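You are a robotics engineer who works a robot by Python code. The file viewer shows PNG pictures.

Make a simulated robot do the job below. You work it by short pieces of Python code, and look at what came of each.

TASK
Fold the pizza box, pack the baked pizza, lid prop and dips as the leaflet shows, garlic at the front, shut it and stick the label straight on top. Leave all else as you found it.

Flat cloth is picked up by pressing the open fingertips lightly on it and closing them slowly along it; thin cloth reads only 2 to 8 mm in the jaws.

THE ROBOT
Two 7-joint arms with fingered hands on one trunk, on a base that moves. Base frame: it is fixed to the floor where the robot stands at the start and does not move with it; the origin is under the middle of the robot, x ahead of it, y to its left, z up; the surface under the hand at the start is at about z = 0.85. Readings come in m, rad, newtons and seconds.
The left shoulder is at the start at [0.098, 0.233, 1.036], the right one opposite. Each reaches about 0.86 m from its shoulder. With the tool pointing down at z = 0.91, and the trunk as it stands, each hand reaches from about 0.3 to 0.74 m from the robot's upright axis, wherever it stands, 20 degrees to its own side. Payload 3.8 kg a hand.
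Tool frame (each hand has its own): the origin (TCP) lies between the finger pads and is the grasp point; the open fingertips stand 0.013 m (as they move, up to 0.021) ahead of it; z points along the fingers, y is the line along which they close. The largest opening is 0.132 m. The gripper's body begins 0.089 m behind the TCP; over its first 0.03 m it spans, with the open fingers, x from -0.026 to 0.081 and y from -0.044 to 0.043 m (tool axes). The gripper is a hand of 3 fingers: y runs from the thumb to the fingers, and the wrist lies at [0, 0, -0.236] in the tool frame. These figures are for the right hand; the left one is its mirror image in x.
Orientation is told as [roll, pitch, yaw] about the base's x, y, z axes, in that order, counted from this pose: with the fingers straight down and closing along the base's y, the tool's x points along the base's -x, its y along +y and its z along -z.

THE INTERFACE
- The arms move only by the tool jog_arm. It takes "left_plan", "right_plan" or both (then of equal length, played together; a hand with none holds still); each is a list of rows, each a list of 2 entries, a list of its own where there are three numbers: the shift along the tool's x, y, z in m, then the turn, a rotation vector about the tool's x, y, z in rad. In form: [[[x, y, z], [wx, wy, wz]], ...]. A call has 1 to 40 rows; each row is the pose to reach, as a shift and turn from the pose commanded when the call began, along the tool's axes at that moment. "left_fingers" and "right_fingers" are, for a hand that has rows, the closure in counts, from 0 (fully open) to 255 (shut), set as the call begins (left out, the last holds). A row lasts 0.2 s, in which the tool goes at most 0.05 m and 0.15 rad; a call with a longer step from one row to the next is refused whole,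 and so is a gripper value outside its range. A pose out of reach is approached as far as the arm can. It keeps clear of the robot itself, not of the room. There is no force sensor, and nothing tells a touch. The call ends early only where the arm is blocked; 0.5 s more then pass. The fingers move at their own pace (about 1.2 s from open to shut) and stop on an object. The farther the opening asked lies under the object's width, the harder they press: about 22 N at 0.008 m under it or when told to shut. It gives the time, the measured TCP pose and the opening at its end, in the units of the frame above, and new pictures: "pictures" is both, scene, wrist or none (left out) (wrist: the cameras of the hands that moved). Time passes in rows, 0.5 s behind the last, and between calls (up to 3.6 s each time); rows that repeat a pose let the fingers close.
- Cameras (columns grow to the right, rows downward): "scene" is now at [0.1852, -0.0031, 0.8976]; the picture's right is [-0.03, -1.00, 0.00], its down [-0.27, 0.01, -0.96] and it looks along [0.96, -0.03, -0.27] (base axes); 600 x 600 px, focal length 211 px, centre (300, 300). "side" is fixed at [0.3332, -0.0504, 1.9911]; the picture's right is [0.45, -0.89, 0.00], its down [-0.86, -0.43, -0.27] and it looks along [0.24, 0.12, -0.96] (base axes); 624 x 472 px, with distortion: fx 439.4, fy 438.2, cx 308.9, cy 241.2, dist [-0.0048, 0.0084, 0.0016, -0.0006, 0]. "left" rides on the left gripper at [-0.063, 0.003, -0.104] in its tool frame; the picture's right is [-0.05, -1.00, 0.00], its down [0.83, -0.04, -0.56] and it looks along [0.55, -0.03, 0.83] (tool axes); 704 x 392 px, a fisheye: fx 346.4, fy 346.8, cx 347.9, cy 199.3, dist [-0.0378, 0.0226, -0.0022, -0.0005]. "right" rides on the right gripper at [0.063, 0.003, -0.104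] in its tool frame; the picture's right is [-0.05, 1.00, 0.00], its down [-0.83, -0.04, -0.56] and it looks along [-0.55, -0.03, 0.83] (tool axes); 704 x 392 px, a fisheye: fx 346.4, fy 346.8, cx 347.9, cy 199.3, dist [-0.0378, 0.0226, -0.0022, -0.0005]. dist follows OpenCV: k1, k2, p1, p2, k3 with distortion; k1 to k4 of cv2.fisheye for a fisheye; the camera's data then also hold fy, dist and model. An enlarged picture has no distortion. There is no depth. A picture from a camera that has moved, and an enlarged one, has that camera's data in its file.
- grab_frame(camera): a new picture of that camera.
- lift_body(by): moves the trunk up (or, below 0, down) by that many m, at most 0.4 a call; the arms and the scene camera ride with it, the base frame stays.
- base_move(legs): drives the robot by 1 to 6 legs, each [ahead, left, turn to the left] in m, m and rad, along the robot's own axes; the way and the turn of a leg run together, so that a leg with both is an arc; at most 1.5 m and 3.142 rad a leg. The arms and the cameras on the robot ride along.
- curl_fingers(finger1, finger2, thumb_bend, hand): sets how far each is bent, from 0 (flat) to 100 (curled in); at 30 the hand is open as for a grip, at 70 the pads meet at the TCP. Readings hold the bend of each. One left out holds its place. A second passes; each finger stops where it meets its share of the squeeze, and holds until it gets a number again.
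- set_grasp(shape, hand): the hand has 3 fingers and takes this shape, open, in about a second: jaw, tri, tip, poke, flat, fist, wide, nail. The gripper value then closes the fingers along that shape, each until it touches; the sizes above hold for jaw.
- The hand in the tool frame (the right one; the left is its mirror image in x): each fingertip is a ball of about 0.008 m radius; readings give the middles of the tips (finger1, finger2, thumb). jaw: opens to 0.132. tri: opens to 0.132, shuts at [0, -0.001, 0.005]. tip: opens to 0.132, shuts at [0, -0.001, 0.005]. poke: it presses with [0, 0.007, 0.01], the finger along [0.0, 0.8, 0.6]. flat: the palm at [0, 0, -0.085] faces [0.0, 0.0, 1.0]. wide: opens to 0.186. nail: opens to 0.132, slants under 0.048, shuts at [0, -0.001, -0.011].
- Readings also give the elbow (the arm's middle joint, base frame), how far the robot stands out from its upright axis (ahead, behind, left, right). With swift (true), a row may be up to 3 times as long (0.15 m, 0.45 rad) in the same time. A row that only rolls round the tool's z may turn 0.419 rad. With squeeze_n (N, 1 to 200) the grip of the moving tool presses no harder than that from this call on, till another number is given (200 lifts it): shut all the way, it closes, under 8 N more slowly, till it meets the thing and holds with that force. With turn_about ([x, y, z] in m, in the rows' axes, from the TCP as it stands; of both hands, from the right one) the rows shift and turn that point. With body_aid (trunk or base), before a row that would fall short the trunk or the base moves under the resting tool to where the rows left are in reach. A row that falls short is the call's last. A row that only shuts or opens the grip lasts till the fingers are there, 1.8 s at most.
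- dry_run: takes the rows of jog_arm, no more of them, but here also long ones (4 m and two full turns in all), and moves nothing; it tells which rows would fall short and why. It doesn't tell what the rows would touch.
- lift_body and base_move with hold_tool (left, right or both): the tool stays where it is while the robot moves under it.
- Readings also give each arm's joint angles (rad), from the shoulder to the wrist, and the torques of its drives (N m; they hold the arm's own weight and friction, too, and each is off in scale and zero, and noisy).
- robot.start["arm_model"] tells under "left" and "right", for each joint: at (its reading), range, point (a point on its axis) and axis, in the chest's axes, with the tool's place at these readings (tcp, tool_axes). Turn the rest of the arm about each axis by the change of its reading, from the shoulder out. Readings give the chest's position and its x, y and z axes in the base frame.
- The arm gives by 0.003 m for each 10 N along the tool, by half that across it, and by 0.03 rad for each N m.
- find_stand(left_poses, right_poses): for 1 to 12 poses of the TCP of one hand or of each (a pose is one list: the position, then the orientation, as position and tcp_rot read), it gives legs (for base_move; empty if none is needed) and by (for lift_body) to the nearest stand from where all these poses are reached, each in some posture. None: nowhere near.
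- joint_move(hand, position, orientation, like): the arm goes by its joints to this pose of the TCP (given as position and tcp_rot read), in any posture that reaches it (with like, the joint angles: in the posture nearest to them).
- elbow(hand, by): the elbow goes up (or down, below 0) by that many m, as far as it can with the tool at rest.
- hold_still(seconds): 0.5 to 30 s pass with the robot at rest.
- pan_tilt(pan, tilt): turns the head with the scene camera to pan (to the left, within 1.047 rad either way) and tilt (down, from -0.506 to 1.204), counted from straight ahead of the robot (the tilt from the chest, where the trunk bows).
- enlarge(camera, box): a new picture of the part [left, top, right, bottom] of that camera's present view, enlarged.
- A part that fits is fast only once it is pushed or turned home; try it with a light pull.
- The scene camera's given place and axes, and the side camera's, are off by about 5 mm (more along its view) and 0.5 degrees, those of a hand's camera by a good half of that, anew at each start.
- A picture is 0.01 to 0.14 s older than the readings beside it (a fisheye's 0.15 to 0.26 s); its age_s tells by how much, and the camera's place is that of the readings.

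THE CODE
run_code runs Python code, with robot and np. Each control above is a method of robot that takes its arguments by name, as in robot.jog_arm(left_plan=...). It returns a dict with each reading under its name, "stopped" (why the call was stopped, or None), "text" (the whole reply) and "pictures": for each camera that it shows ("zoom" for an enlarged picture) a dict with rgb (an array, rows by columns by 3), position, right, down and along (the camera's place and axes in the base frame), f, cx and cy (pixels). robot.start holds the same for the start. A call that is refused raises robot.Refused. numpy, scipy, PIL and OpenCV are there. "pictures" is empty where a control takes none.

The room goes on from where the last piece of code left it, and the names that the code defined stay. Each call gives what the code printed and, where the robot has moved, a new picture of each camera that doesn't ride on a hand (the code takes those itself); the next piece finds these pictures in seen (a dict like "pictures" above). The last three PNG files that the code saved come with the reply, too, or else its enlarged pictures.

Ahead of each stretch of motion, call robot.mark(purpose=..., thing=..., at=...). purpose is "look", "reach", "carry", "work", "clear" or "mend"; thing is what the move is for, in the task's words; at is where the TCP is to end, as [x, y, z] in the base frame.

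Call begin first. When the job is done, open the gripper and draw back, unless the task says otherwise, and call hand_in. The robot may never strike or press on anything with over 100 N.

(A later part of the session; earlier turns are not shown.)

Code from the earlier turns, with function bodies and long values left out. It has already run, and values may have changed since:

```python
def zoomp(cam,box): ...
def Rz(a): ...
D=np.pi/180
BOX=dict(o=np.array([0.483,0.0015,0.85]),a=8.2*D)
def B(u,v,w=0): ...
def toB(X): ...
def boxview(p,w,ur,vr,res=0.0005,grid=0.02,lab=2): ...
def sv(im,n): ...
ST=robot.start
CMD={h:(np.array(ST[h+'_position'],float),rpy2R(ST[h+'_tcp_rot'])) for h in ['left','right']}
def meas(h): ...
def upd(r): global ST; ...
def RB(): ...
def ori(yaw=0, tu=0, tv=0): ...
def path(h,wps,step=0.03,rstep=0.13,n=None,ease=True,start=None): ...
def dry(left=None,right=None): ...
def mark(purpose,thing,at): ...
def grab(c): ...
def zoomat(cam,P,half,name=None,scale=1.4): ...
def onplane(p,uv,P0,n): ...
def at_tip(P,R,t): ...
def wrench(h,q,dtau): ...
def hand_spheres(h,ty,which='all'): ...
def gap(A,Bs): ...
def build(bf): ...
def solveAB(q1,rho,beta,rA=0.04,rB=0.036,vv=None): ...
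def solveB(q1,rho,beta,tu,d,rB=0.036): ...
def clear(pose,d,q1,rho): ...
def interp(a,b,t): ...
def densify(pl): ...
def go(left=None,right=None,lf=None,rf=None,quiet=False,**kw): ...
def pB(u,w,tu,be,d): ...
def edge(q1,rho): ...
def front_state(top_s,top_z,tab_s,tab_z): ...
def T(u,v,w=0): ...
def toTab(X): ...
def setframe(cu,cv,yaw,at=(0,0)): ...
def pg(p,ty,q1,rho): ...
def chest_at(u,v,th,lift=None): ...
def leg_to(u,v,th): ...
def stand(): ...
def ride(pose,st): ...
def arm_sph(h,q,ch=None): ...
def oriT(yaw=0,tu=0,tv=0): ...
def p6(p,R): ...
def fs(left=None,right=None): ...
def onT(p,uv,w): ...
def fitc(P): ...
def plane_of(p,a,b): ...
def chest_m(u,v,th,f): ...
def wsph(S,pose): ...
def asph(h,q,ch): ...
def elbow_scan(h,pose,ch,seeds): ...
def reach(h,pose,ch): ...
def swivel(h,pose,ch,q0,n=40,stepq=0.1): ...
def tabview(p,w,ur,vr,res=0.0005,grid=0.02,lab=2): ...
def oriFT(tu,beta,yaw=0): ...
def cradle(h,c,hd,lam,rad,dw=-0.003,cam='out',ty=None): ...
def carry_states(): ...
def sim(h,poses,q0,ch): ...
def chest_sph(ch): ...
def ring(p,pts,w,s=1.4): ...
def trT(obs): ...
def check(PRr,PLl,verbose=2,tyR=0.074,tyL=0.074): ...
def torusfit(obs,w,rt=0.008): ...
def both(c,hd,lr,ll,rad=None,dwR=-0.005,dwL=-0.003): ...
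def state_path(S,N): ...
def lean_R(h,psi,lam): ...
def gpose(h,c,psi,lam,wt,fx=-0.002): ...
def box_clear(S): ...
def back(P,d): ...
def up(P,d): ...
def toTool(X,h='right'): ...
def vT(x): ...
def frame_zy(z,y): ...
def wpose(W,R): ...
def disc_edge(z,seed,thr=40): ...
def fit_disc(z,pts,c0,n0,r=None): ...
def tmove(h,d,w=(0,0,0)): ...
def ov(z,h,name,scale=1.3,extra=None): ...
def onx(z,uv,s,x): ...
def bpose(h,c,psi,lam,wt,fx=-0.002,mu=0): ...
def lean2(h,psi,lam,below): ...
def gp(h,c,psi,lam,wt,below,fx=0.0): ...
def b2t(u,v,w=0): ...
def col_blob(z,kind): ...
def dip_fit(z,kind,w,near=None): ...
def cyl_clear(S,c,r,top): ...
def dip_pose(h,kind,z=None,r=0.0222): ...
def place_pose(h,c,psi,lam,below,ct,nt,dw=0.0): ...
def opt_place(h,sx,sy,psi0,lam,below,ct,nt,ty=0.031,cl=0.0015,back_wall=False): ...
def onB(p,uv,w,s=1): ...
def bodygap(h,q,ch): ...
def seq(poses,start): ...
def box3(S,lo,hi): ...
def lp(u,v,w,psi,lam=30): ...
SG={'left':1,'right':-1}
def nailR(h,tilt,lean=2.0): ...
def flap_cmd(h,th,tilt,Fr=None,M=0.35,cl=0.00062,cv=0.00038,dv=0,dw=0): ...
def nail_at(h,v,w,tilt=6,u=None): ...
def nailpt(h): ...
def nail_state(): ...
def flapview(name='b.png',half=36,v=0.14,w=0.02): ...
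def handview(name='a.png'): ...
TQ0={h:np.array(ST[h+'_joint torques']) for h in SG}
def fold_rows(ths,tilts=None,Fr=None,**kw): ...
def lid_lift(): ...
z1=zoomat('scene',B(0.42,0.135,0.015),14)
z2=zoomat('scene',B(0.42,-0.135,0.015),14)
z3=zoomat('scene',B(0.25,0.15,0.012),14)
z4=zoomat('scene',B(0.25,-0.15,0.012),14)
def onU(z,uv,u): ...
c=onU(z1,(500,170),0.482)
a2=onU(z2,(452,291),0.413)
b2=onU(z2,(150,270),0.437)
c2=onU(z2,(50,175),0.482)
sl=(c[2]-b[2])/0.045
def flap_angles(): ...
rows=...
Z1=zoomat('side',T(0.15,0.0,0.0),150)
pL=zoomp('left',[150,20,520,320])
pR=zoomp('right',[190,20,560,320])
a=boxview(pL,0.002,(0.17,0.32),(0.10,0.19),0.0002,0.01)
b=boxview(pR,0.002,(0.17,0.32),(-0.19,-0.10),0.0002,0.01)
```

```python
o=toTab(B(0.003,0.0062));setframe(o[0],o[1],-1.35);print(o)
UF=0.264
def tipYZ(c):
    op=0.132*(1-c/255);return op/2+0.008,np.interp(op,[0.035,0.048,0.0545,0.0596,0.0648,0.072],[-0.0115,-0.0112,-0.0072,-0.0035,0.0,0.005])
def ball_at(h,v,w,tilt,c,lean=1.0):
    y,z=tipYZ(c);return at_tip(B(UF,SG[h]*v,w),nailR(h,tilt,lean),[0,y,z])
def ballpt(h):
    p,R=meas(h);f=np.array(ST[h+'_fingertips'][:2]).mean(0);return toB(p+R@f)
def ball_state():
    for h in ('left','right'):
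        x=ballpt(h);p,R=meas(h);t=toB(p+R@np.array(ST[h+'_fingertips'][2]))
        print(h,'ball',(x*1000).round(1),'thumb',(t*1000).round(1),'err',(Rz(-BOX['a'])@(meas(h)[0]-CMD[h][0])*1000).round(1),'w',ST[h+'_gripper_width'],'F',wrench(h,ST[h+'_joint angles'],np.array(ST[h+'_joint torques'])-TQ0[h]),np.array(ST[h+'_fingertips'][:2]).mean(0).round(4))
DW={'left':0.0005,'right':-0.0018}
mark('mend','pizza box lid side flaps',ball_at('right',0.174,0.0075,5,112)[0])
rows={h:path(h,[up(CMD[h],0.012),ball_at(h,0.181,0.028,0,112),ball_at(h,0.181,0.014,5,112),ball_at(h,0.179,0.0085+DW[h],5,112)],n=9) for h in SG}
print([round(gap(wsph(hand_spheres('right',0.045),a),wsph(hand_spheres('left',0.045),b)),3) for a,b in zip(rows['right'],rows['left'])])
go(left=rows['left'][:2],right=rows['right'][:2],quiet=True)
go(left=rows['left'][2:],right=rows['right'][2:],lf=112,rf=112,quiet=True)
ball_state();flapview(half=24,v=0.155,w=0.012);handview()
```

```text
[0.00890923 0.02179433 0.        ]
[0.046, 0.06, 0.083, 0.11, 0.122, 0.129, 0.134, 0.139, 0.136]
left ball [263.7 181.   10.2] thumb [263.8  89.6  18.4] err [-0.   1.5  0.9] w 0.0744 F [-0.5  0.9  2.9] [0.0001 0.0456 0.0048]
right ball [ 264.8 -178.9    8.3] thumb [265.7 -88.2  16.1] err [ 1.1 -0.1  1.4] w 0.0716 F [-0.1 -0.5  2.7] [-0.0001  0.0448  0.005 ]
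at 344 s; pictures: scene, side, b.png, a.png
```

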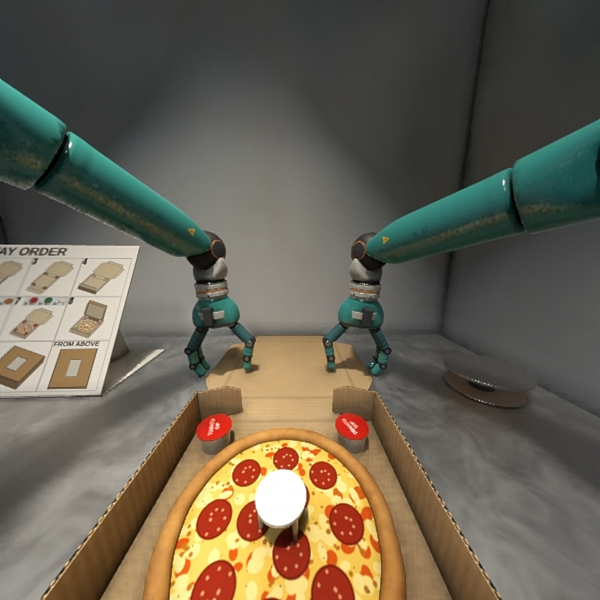

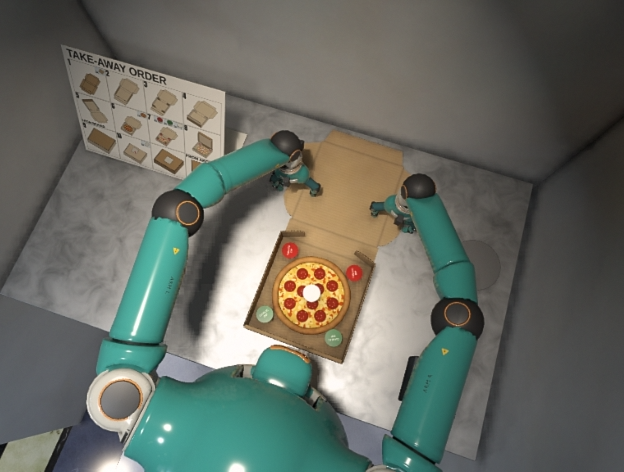

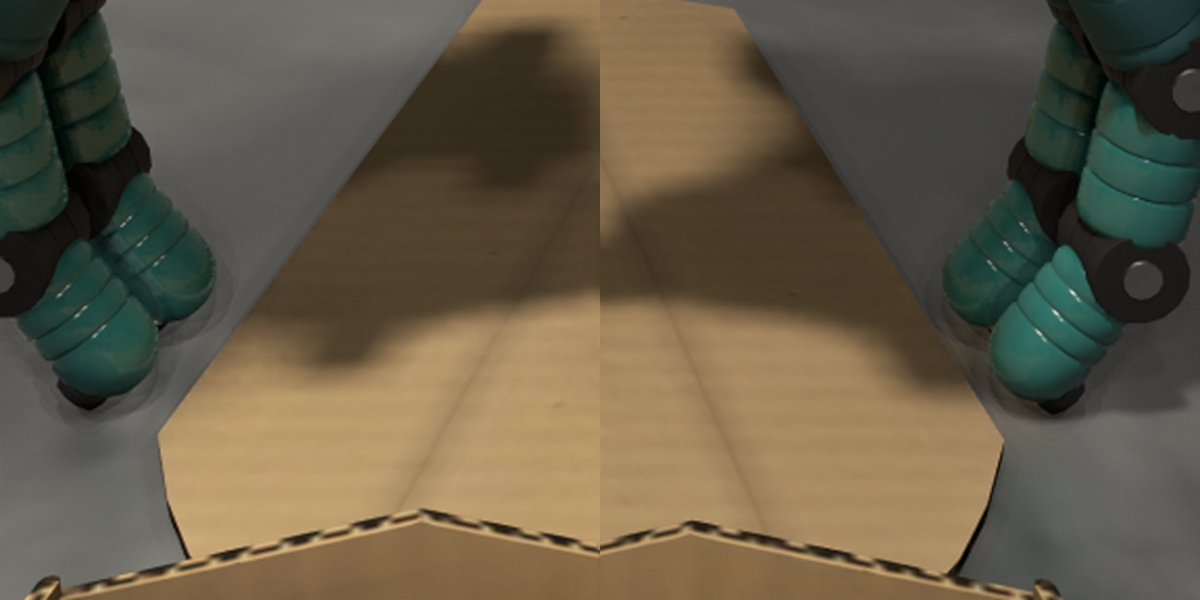

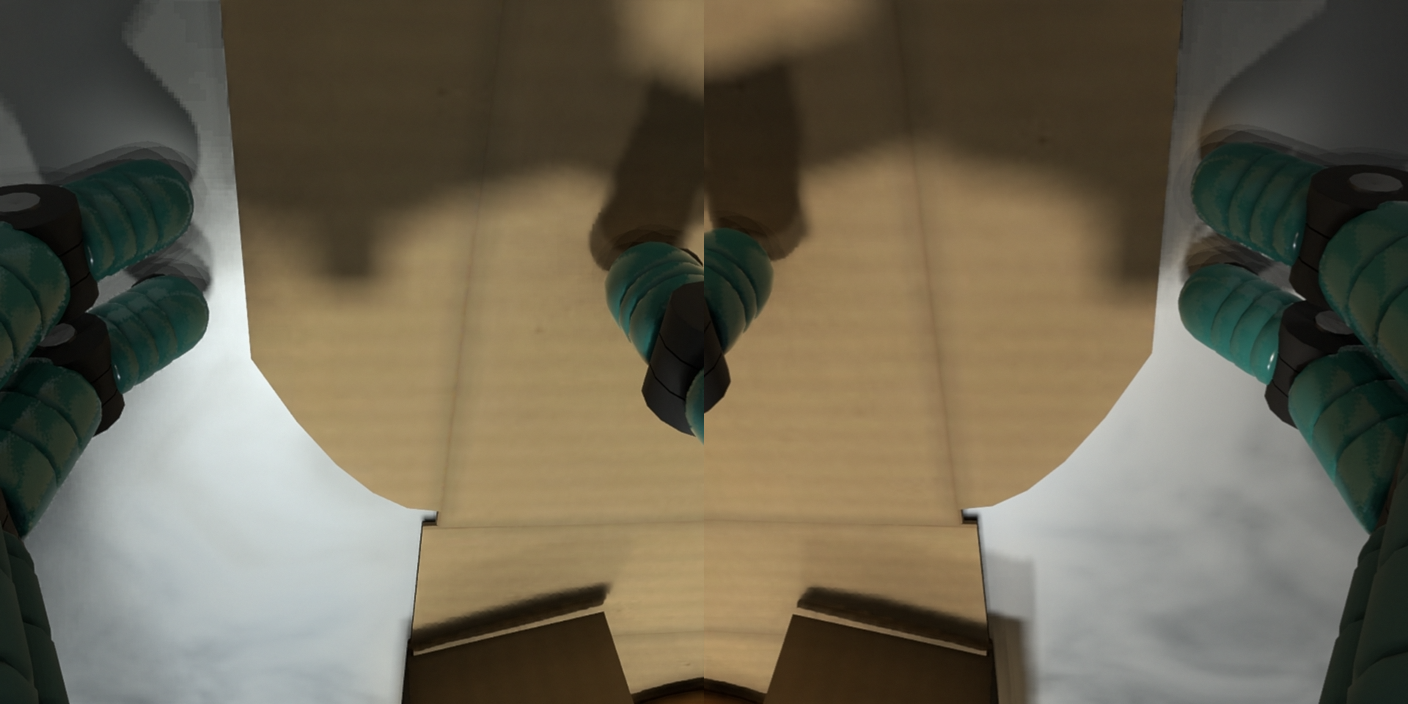

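```python
import inspect
ball_state();flapview('b.png',half=45);handview('a.png');s=grab('side');sv(s['rgb'],'c.png')
print(ST['left_fingertips'],ST['right_fingertips'])
print([k for k in ST.keys()])
```

```text
left ball [263.7 181.   10.2] thumb [263.8  89.6  18.4] err [-0.   1.5  0.9] w 0.0744 F [-0.5  0.9  2.9] [0.0001 0.0456 0.0048]
right ball [ 264.8 -178.9    8.3] thumb [265.7 -88.2  16.1] err [ 1.1 -0.1  1.4] w 0.0716 F [-0.1 -0.5  2.7] [-0.0001  0.0448  0.005 ]
[[-0.0119, 0.0455, 0.005], [0.0122, 0.0456, 0.0045], [0.0003, -0.0463, 0.0043]] [[0.0114, 0.0448, 0.0052], [-0.0117, 0.0448, 0.0048], [0.0004, -0.0463, 0.0048]]
['stopped', 'text', 'time', 'left_position', 'left_tcp_rot', 'left_gripper_width', 'left_shape', 'left_bend', 'left_fingertips', 'left_joint angles', 'left_joint torques', 'left_elbow', 'right_position', 'right_tcp_rot', 'right_gripper_width', 'right_shape', 'right_bend', 'right_fingertips', 'right_joint angles', 'right_joint torques', 'right_elbow', 'trunk travel left (down, up)', 'robot x, y, heading', 'stands out', 'chest position', 'chest axes', 'head pan, tilt', 'pictures', 'arm_model', "left joints allow a turn about the tool's z of", "right joints allow a turn about the tool's z of", 'cut short']
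at 344 s; pictures: b.png, a.png, c.png
```

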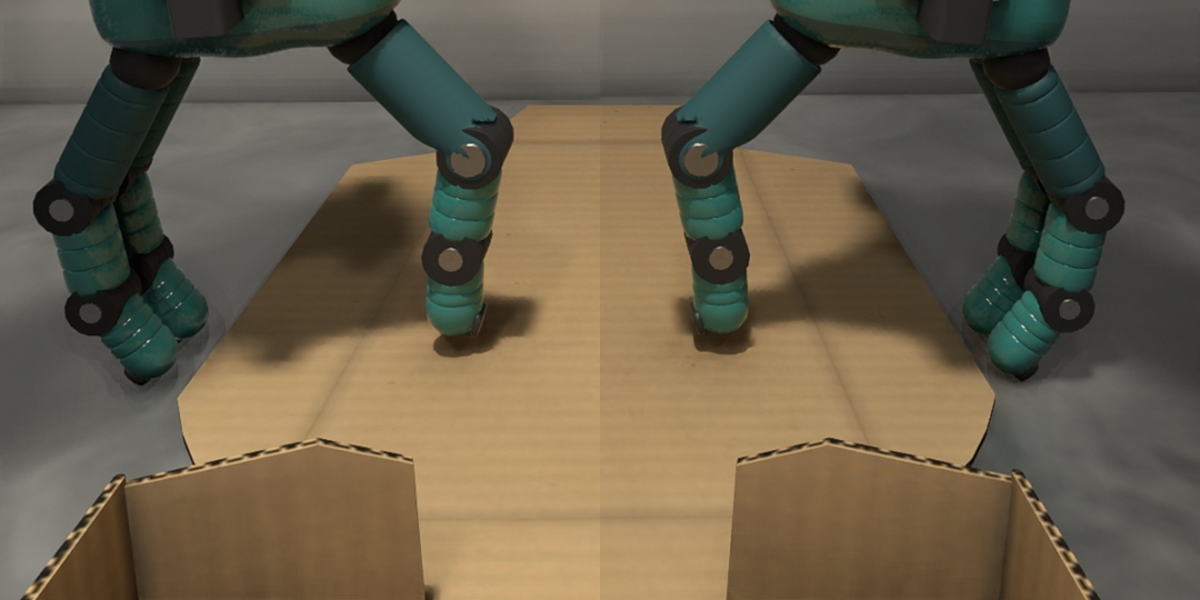

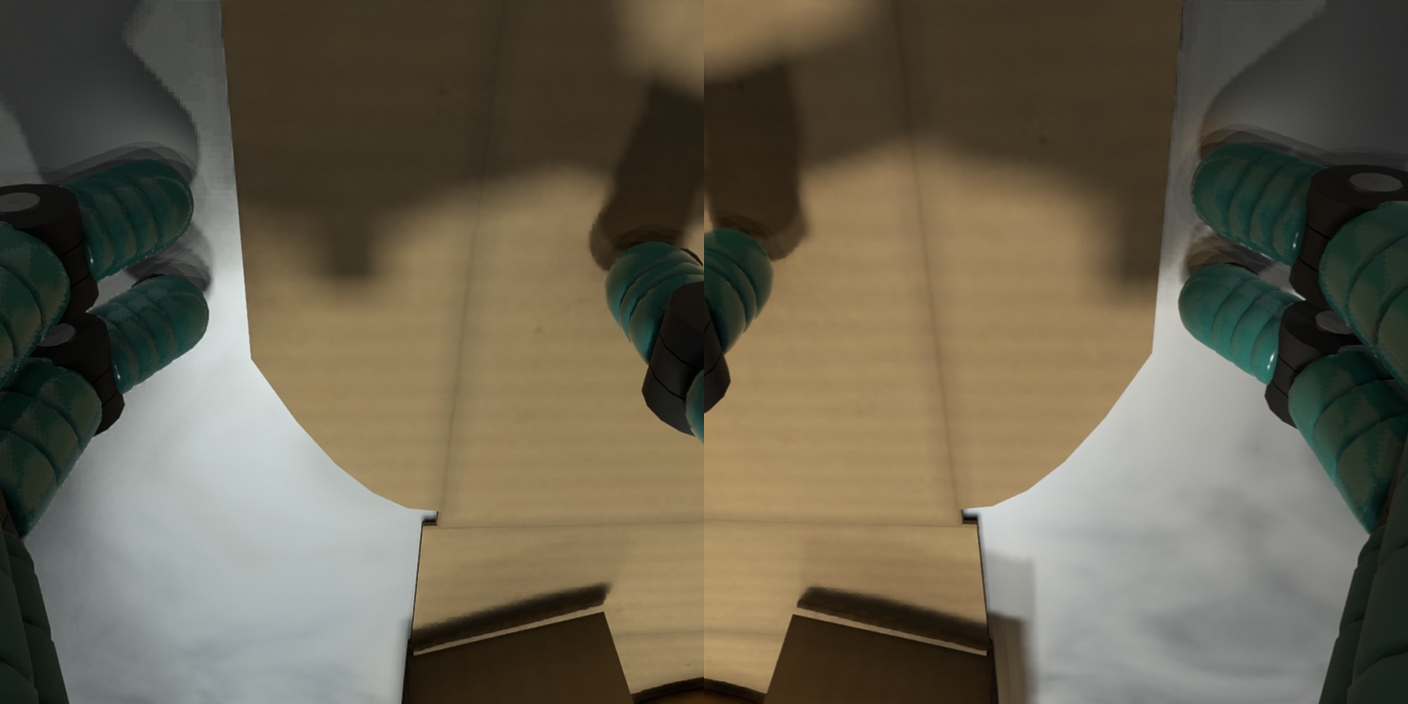

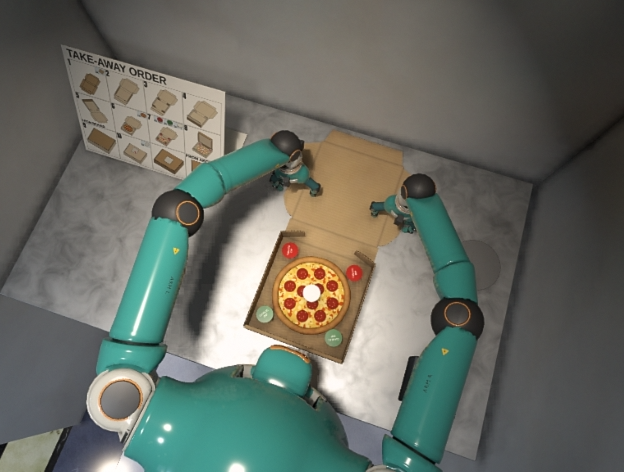

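```python
def thR(h,tilt,lean=1.0,f=1.0):
    return ori(180*f if h=='left' else 180*(1-f),lean,-SG[h]*tilt)
def th_at(h,v,w,tilt,c,u=None,lean=1.0):
    y,z=tipYZ(c);return at_tip(B(UF if u is None else u,SG[h]*v,w),thR(h,tilt,lean),[0,-y-0.001,z-0.0004])
def th_state():
    for h in ('left','right'):
        p,R=meas(h);t=toB(p+R@np.array(ST[h+'_fingertips'][2]));x=ballpt(h)
        print(h,'thumb',(t*1000).round(1),'fing',(x*1000).round(1),'err',(Rz(-BOX['a'])@(meas(h)[0]-CMD[h][0])*1000).round(1),'w',ST[h+'_gripper_width'],'F',wrench(h,ST[h+'_joint angles'],np.array(ST[h+'_joint torques'])-TQ0[h]),np.round(ST[h+'_fingertips'][2],4))
PP={}
for h in SG:
    end=th_at(h,0.179,0.013,8,112)
    mid=[(B(UF-0.004,SG[h]*0.134,w),thR(h,t,1.0,f)) for f,w,t in [(0.08,0.031,5),(0.3,0.036,4),(0.55,0.036,4),(0.8,0.035,6),(0.96,0.030,8)]]
    PP[h]=path(h,mid+[end],step=0.02,rstep=0.145,ease=False)
n=max(len(PP[h]) for h in SG);print(n)
check(PP['right'],PP['left'],4,0.046,0.046)
print([ (toB(p).round(3)) for p,R in PP['left'][::4]])
```

```text
22
0 R e0.000 d0.595 [ 0.003 -0.271  0.332] [ 1.6  0.5 -1.6  0.8 -1.3  1.2 -0.9] | L e0.000 d0.586 [0.02 0.29 0.38] [ 1.8  0.6 -2.   0.9 -0.9  1.1 -1. ] gap 0.134 body 0.131 minv -0.323
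4 R e0.000 d0.593 [ 0.003 -0.27   0.342] [ 1.7  0.5 -1.6  0.9 -1.2  1.2 -0.3] | L e0.000 d0.584 [0.02 0.28 0.39] [ 1.8  0.6 -2.1  0.9 -0.8  1.  -0.4] gap 0.156 body 0.126 minv -0.323
8 R e0.000 d0.593 [ 0.004 -0.267  0.346] [ 1.7  0.5 -1.7  0.9 -1.2  1.2  0.3] | L e0.000 d0.584 [0.02 0.27 0.4 ] [ 1.9  0.6 -2.2  0.9 -0.7  1.   0.1] gap 0.186 body 0.121 minv -0.320
12 R e0.000 d0.594 [ 0.004 -0.266  0.35 ] [ 1.7  0.5 -1.7  0.9 -1.2  1.2  0.9] | L e0.000 d0.585 [0.02 0.27 0.4 ] [ 1.9  0.5 -2.3  0.9 -0.6  1.   0.7] gap 0.187 body 0.116 minv -0.318
16 R e0.000 d0.593 [ 0.003 -0.269  0.353] [ 1.7  0.6 -1.8  0.9 -1.1  1.2  1.4] | L e0.000 d0.584 [0.02 0.26 0.41] [ 1.9  0.5 -2.4  0.9 -0.5  1.   1.2] gap 0.147 body 0.114 minv -0.321
20 R e0.000 d0.592 [ 0.003 -0.273  0.354] [ 1.7  0.6 -1.8  0.9 -1.   1.1  1.9] | L e0.000 d0.584 [0.02 0.26 0.41] [ 1.9  0.5 -2.5  0.9 -0.3  0.9  1.7] gap 0.137 body 0.112 minv -0.325
21 R e0.000 d0.597 [ 0.004 -0.267  0.348] [ 1.7  0.5 -1.8  0.8 -1.   1.1  2.1] | L e0.000 d0.589 [0.02 0.25 0.4 ] [ 1.9  0.5 -2.5  0.9 -0.3  0.9  1.8] gap 0.140 body 0.111 minv -0.319
[array([0.261, 0.134, 0.027]), array([0.26 , 0.134, 0.035]), array([0.26 , 0.134, 0.036]), array([0.26 , 0.134, 0.036]), array([0.26 , 0.134, 0.035]), array([0.26 , 0.134, 0.03 ])]
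at 344 s; pictures: none, as the robot has not moved
```

```python
mark('mend','lid side flaps',PP['right'][-1][0])
go(PP['left'],PP['right'],quiet=True)
TQ0={h:np.array(ST[h+'_joint torques']) for h in SG}
th_state();flapview('b.png',half=36)
sv(np.hstack([zoomat('left',B(UF,0.15,0.01),130)['rgb'],zoomat('right',B(UF,-0.15,0.01),130)['rgb']]),'a.png')
```

```text
left thumb [264.  179.6  13.2] fing [264.   88.6  25.8] err [-0.1  0.3  0.1] w 0.0736 F [0. 0. 0.] [ 0.0003 -0.0463  0.0043]
right thumb [ 264.2 -179.    15.2] fing [264.8 -88.7  27.3] err [0.6 0.3 2.2] w 0.0717 F [0. 0. 0.] [ 0.0004 -0.0463  0.0048]
at 349 s; pictures: scene, side, b.png, a.png
```

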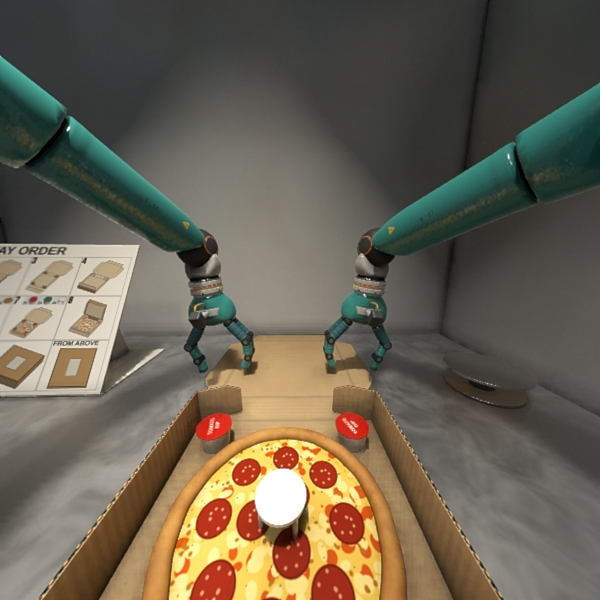

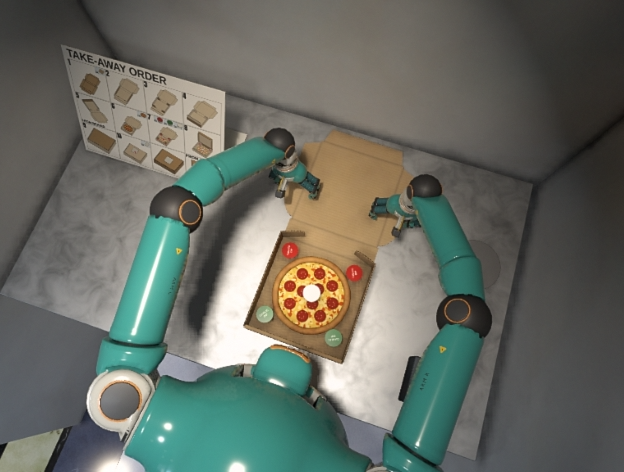

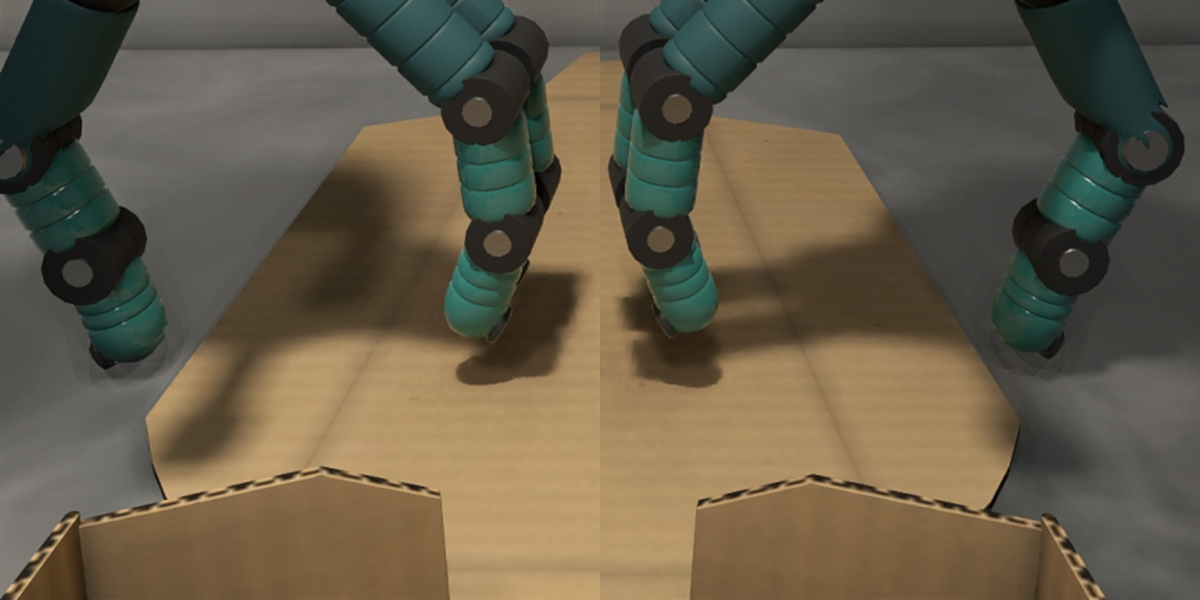

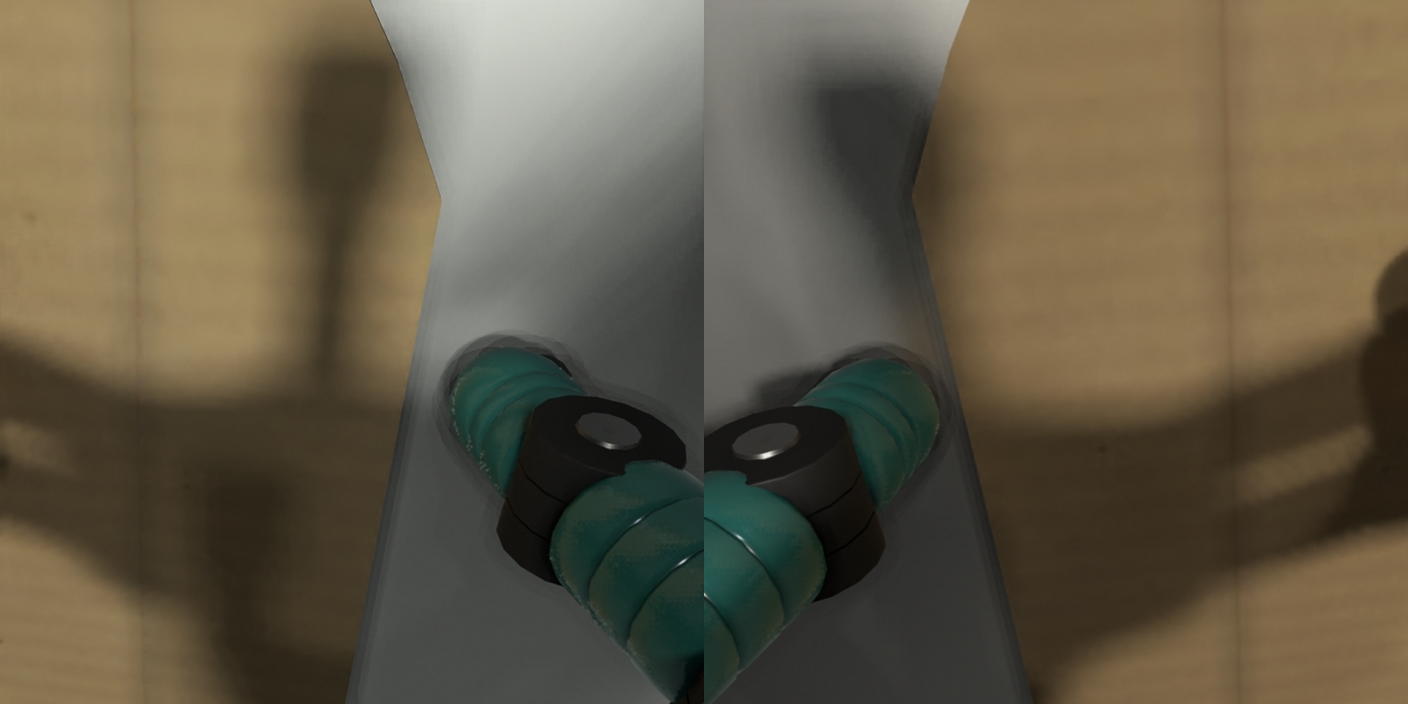

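```python
DW={'left':0.0,'right':-0.002}
PP={h:[th_at(h,v,w+DW[h],t,112) for v,w,t in [(0.178,0.010,7),(0.1765,0.0075,6),(0.1745,0.0062,6),(0.172,0.0058,6),(0.169,0.0058,6)]] for h in SG}
mark('reach','lid side flaps',PP['right'][-1][0])
go(PP['left'],PP['right'],quiet=True)
th_state();flapview('b.png',half=26,v=0.15,w=0.015)
sv(np.hstack([zoomat('left',B(UF,0.15,0.01),130)['rgb'],zoomat('right',B(UF,-0.15,0.01),130)['rgb']]),'a.png')
```

```text
left thumb [264.4 176.5   8.1] fing [264.6  81.5  16.3] err [0.5 3.6 2. ] w 0.0754 F [-0.2  4.3  8.7] [-0.0001 -0.0498  0.0048]
right thumb [ 264.8 -172.7    9.9] fing [265.1 -79.4  17.3] err [ 0.7 -0.8  5. ] w 0.0744 F [ 0.2 -3.9  7.1] [-0.0003 -0.0488  0.0039]
at 350 s; pictures: scene, side, b.png, a.png
```

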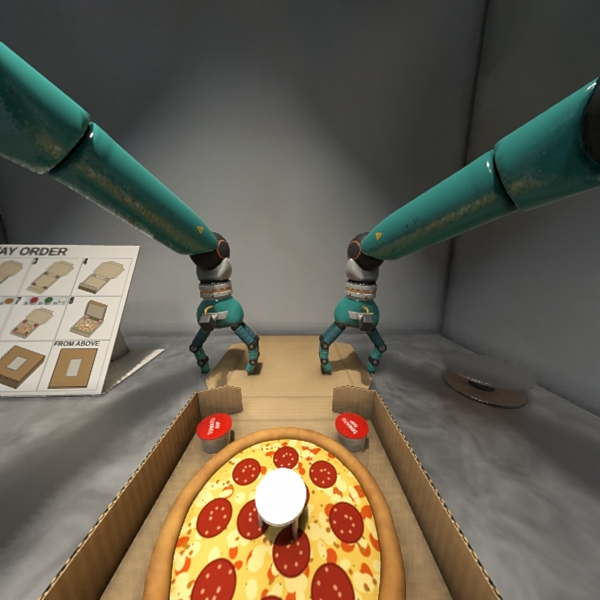

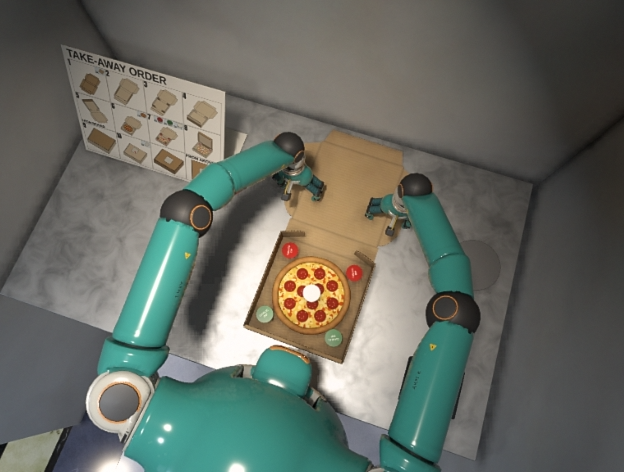

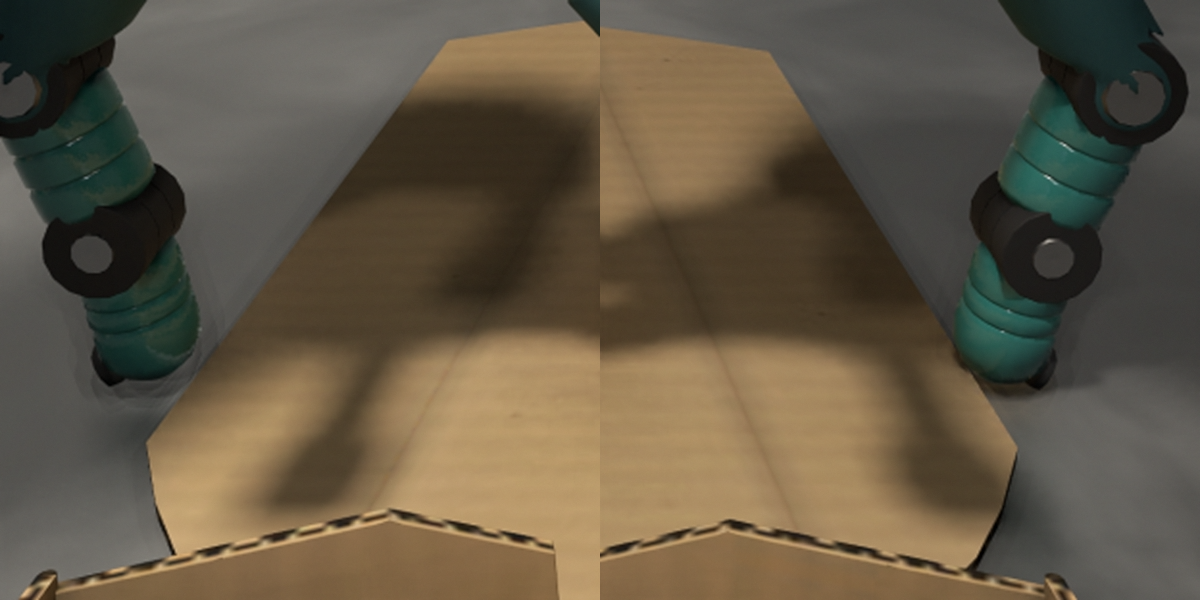

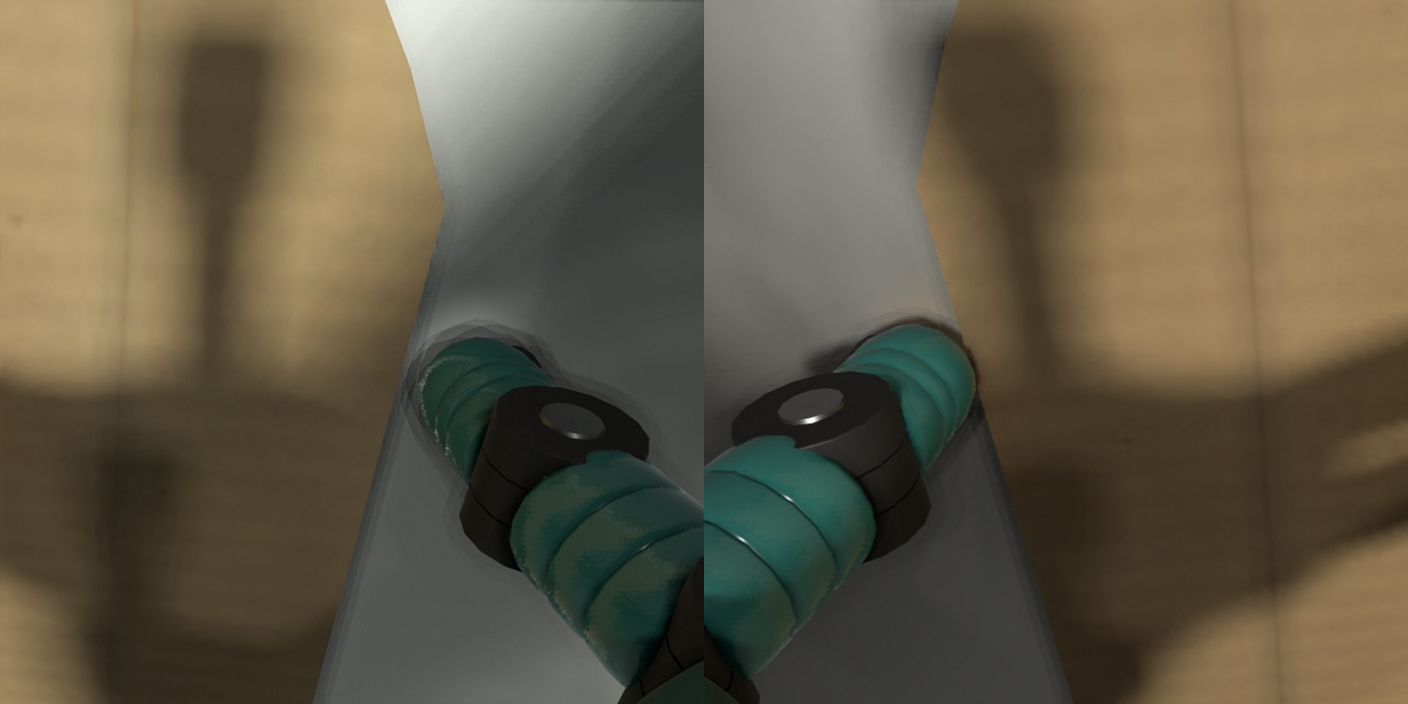

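```python
DW={'left':0.0003,'right':-0.0018}
PP={'left':[th_at('left',v,w+DW['left'],6,112) for v,w in [(0.168,0.0072),(0.166,0.0072),(0.1645,0.0070)]],
    'right':[th_at('right',v,w+DW['right'],6,112) for v,w in [(0.169,0.0068),(0.1675,0.0070),(0.1655,0.0070)]]}
go(PP['left'],PP['right'],quiet=True)
th_state();flapview('b.png',half=26,v=0.15,w=0.015)
sv(np.hstack([zoomat('left',B(UF,0.15,0.01),130)['rgb'],zoomat('right',B(UF,-0.15,0.01),130)['rgb']]),'a.png')
```

```text
left thumb [265.  168.8   9.3] fing [265.1  77.8  17.1] err [0.9 4.3 1. ] w 0.0735 F [-1.1  4.2  5.1] [ 0.0003 -0.0458  0.0042]
right thumb [ 265.1 -163.5   11.4] fing [266.1 -76.4  18.9] err [ 1.7 -1.3  5. ] w 0.0716 F [ 1.1 -3.5  3.8] [ 0.0004 -0.0426  0.0042]
at 352 s; pictures: scene, side, b.png, a.png
```

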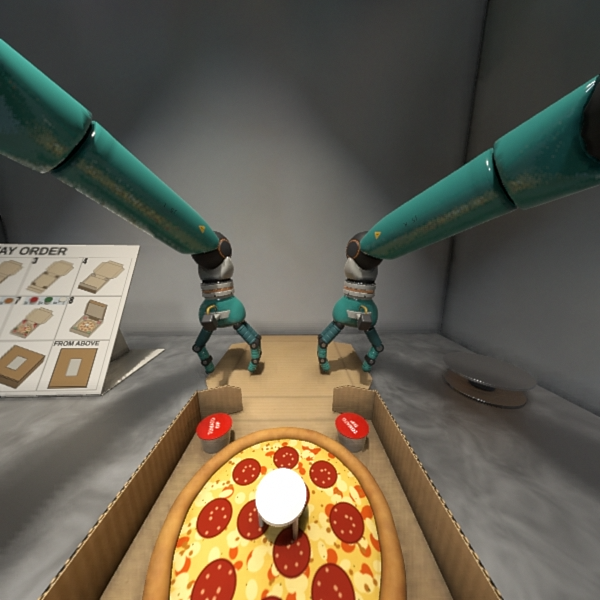

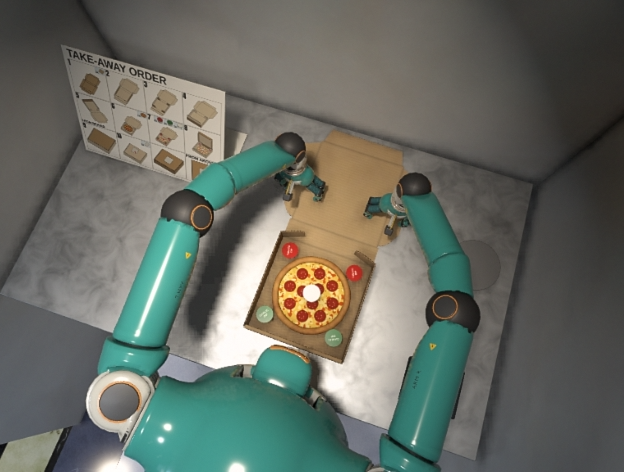

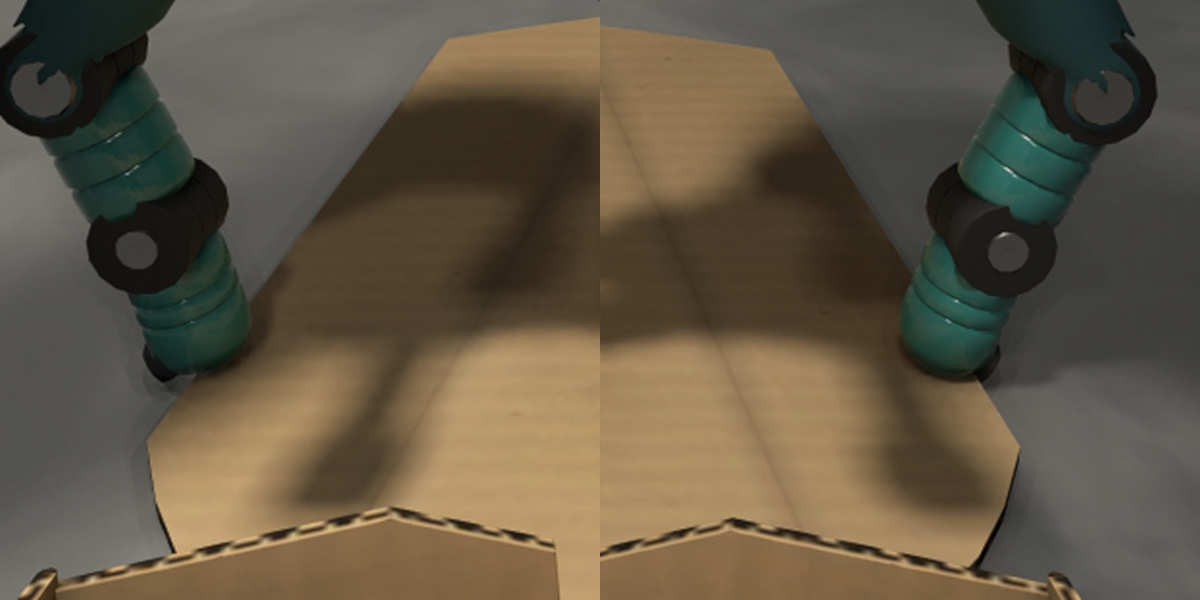

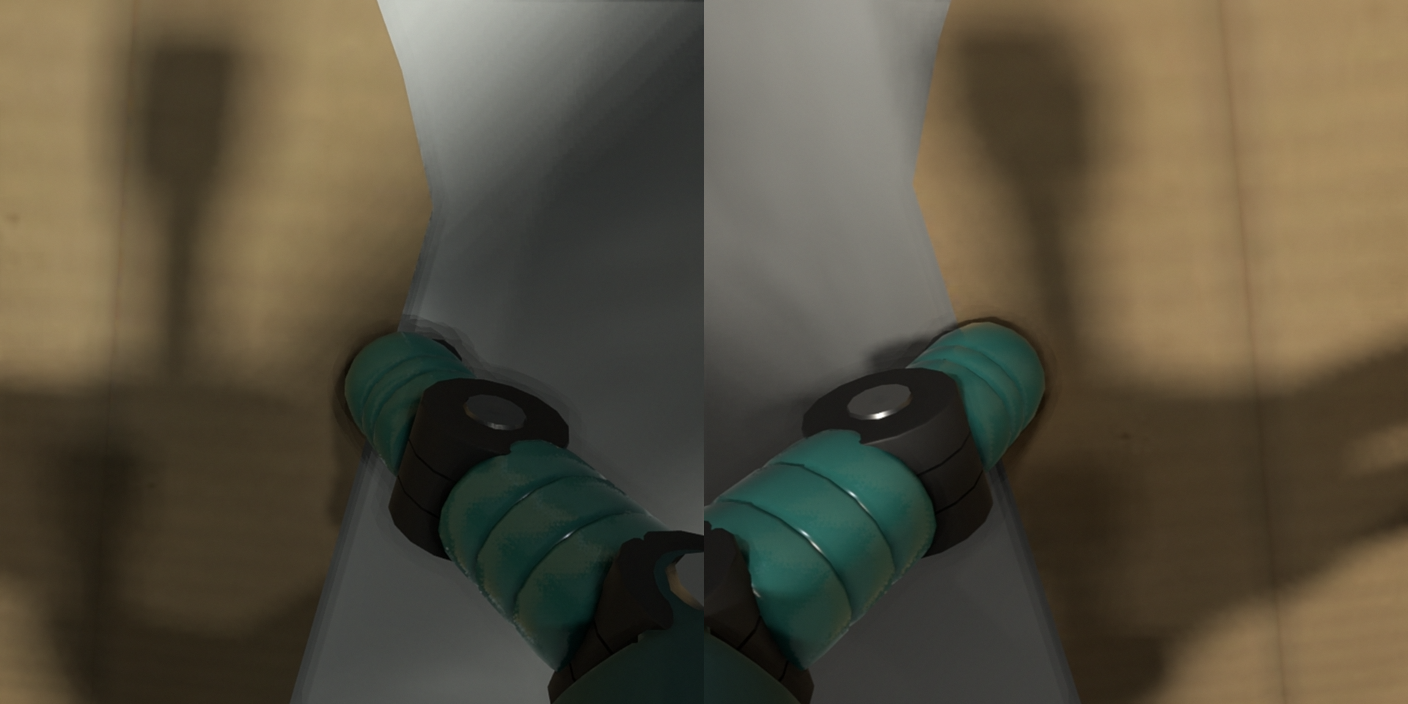

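```python
PP={h:[th_at(h,v,w,t,112) for v,w,t in [(0.166,0.013,6),(0.170,0.020,7),(0.178,0.023,8)]] for h in SG}
mark('mend','lid side flaps',PP['right'][-1][0])
go(PP['left'],PP['right'],quiet=True)
for h in ('left','right'):
    r=upd(robot.curl_fingers(finger1=30,finger2=30,thumb_bend=82,hand=h));print(r[h+'_fingertips'],r[h+'_bend'],r['stopped'])
TQ0={h:np.array(ST[h+'_joint torques']) for h in SG}
th_state();flapview('b.png',half=36,v=0.10,w=0.035)
```

```text
[[-0.012, 0.0745, 0.0055], [0.0122, 0.0747, 0.0054], [-0.0001, 0.011, -0.0086]] [30.0, 30.0, 81.0] None
[[0.0118, 0.0734, 0.0052], [-0.011, 0.0748, 0.0047], [0.0004, 0.011, -0.008]] [30.0, 30.0, 82.0] None
left thumb [264.6 124.8  43.7] fing [265.3  59.9  38.7] err [ 0.9  1.5 -0.4] w 0.0512 F [0. 0. 0.] [-0.0001  0.011  -0.0086]
right thumb [ 266.  -123.2   43.6] fing [266.3 -58.9  39.4] err [2.6 0.1 0.2] w 0.051 F [0. 0. 0.] [ 0.0004  0.011  -0.008 ]
at 357 s; pictures: scene, side, b.png
```

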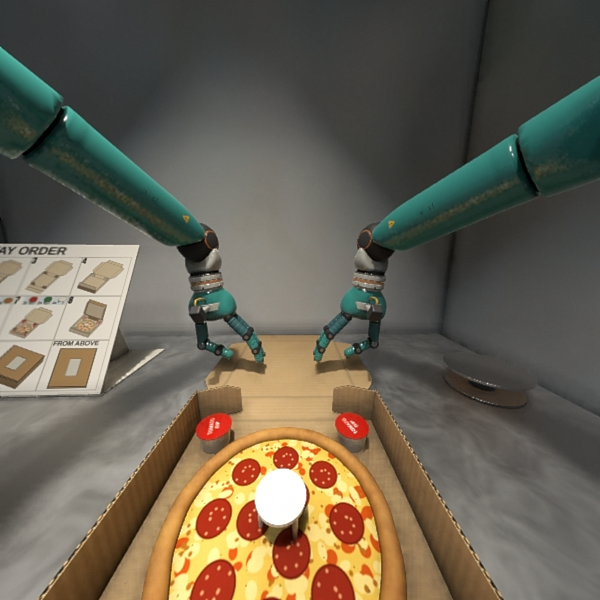

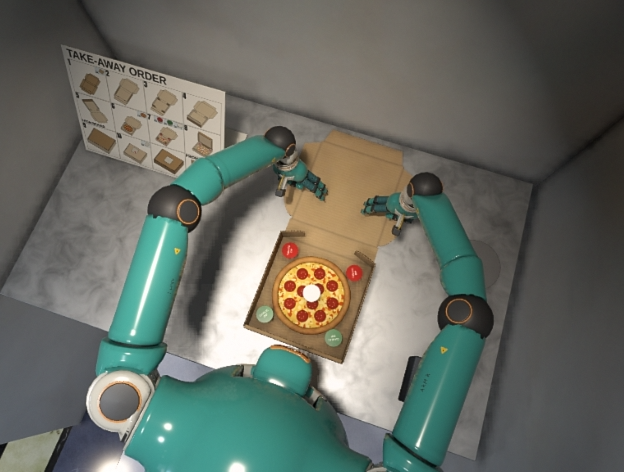

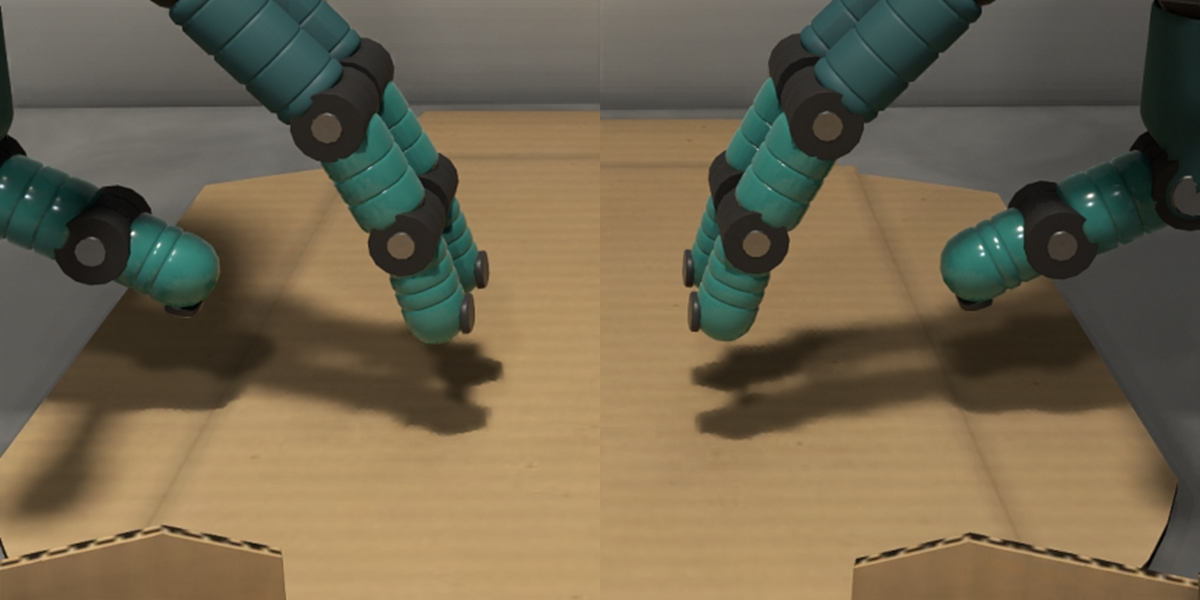

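```python
def thpt(h):
    p,R=meas(h);return toB(p+R@np.array(ST[h+'_fingertips'][2]))
z1=zoomat('scene',B(*thpt('left')),12);z2=zoomat('scene',B(*thpt('right')),12)
sv(np.hstack([z1['rgb'],z2['rgb']]),'b.png')
sv(np.hstack([zoomat('left',B(*thpt('left')),70)['rgb'],zoomat('right',B(*thpt('right')),70)['rgb']]),'a.png')
print(toB(z1['position']))
```

```text
[-0.14102865 -0.01351817  0.2403    ]
at 357 s; pictures: b.png, a.png
```

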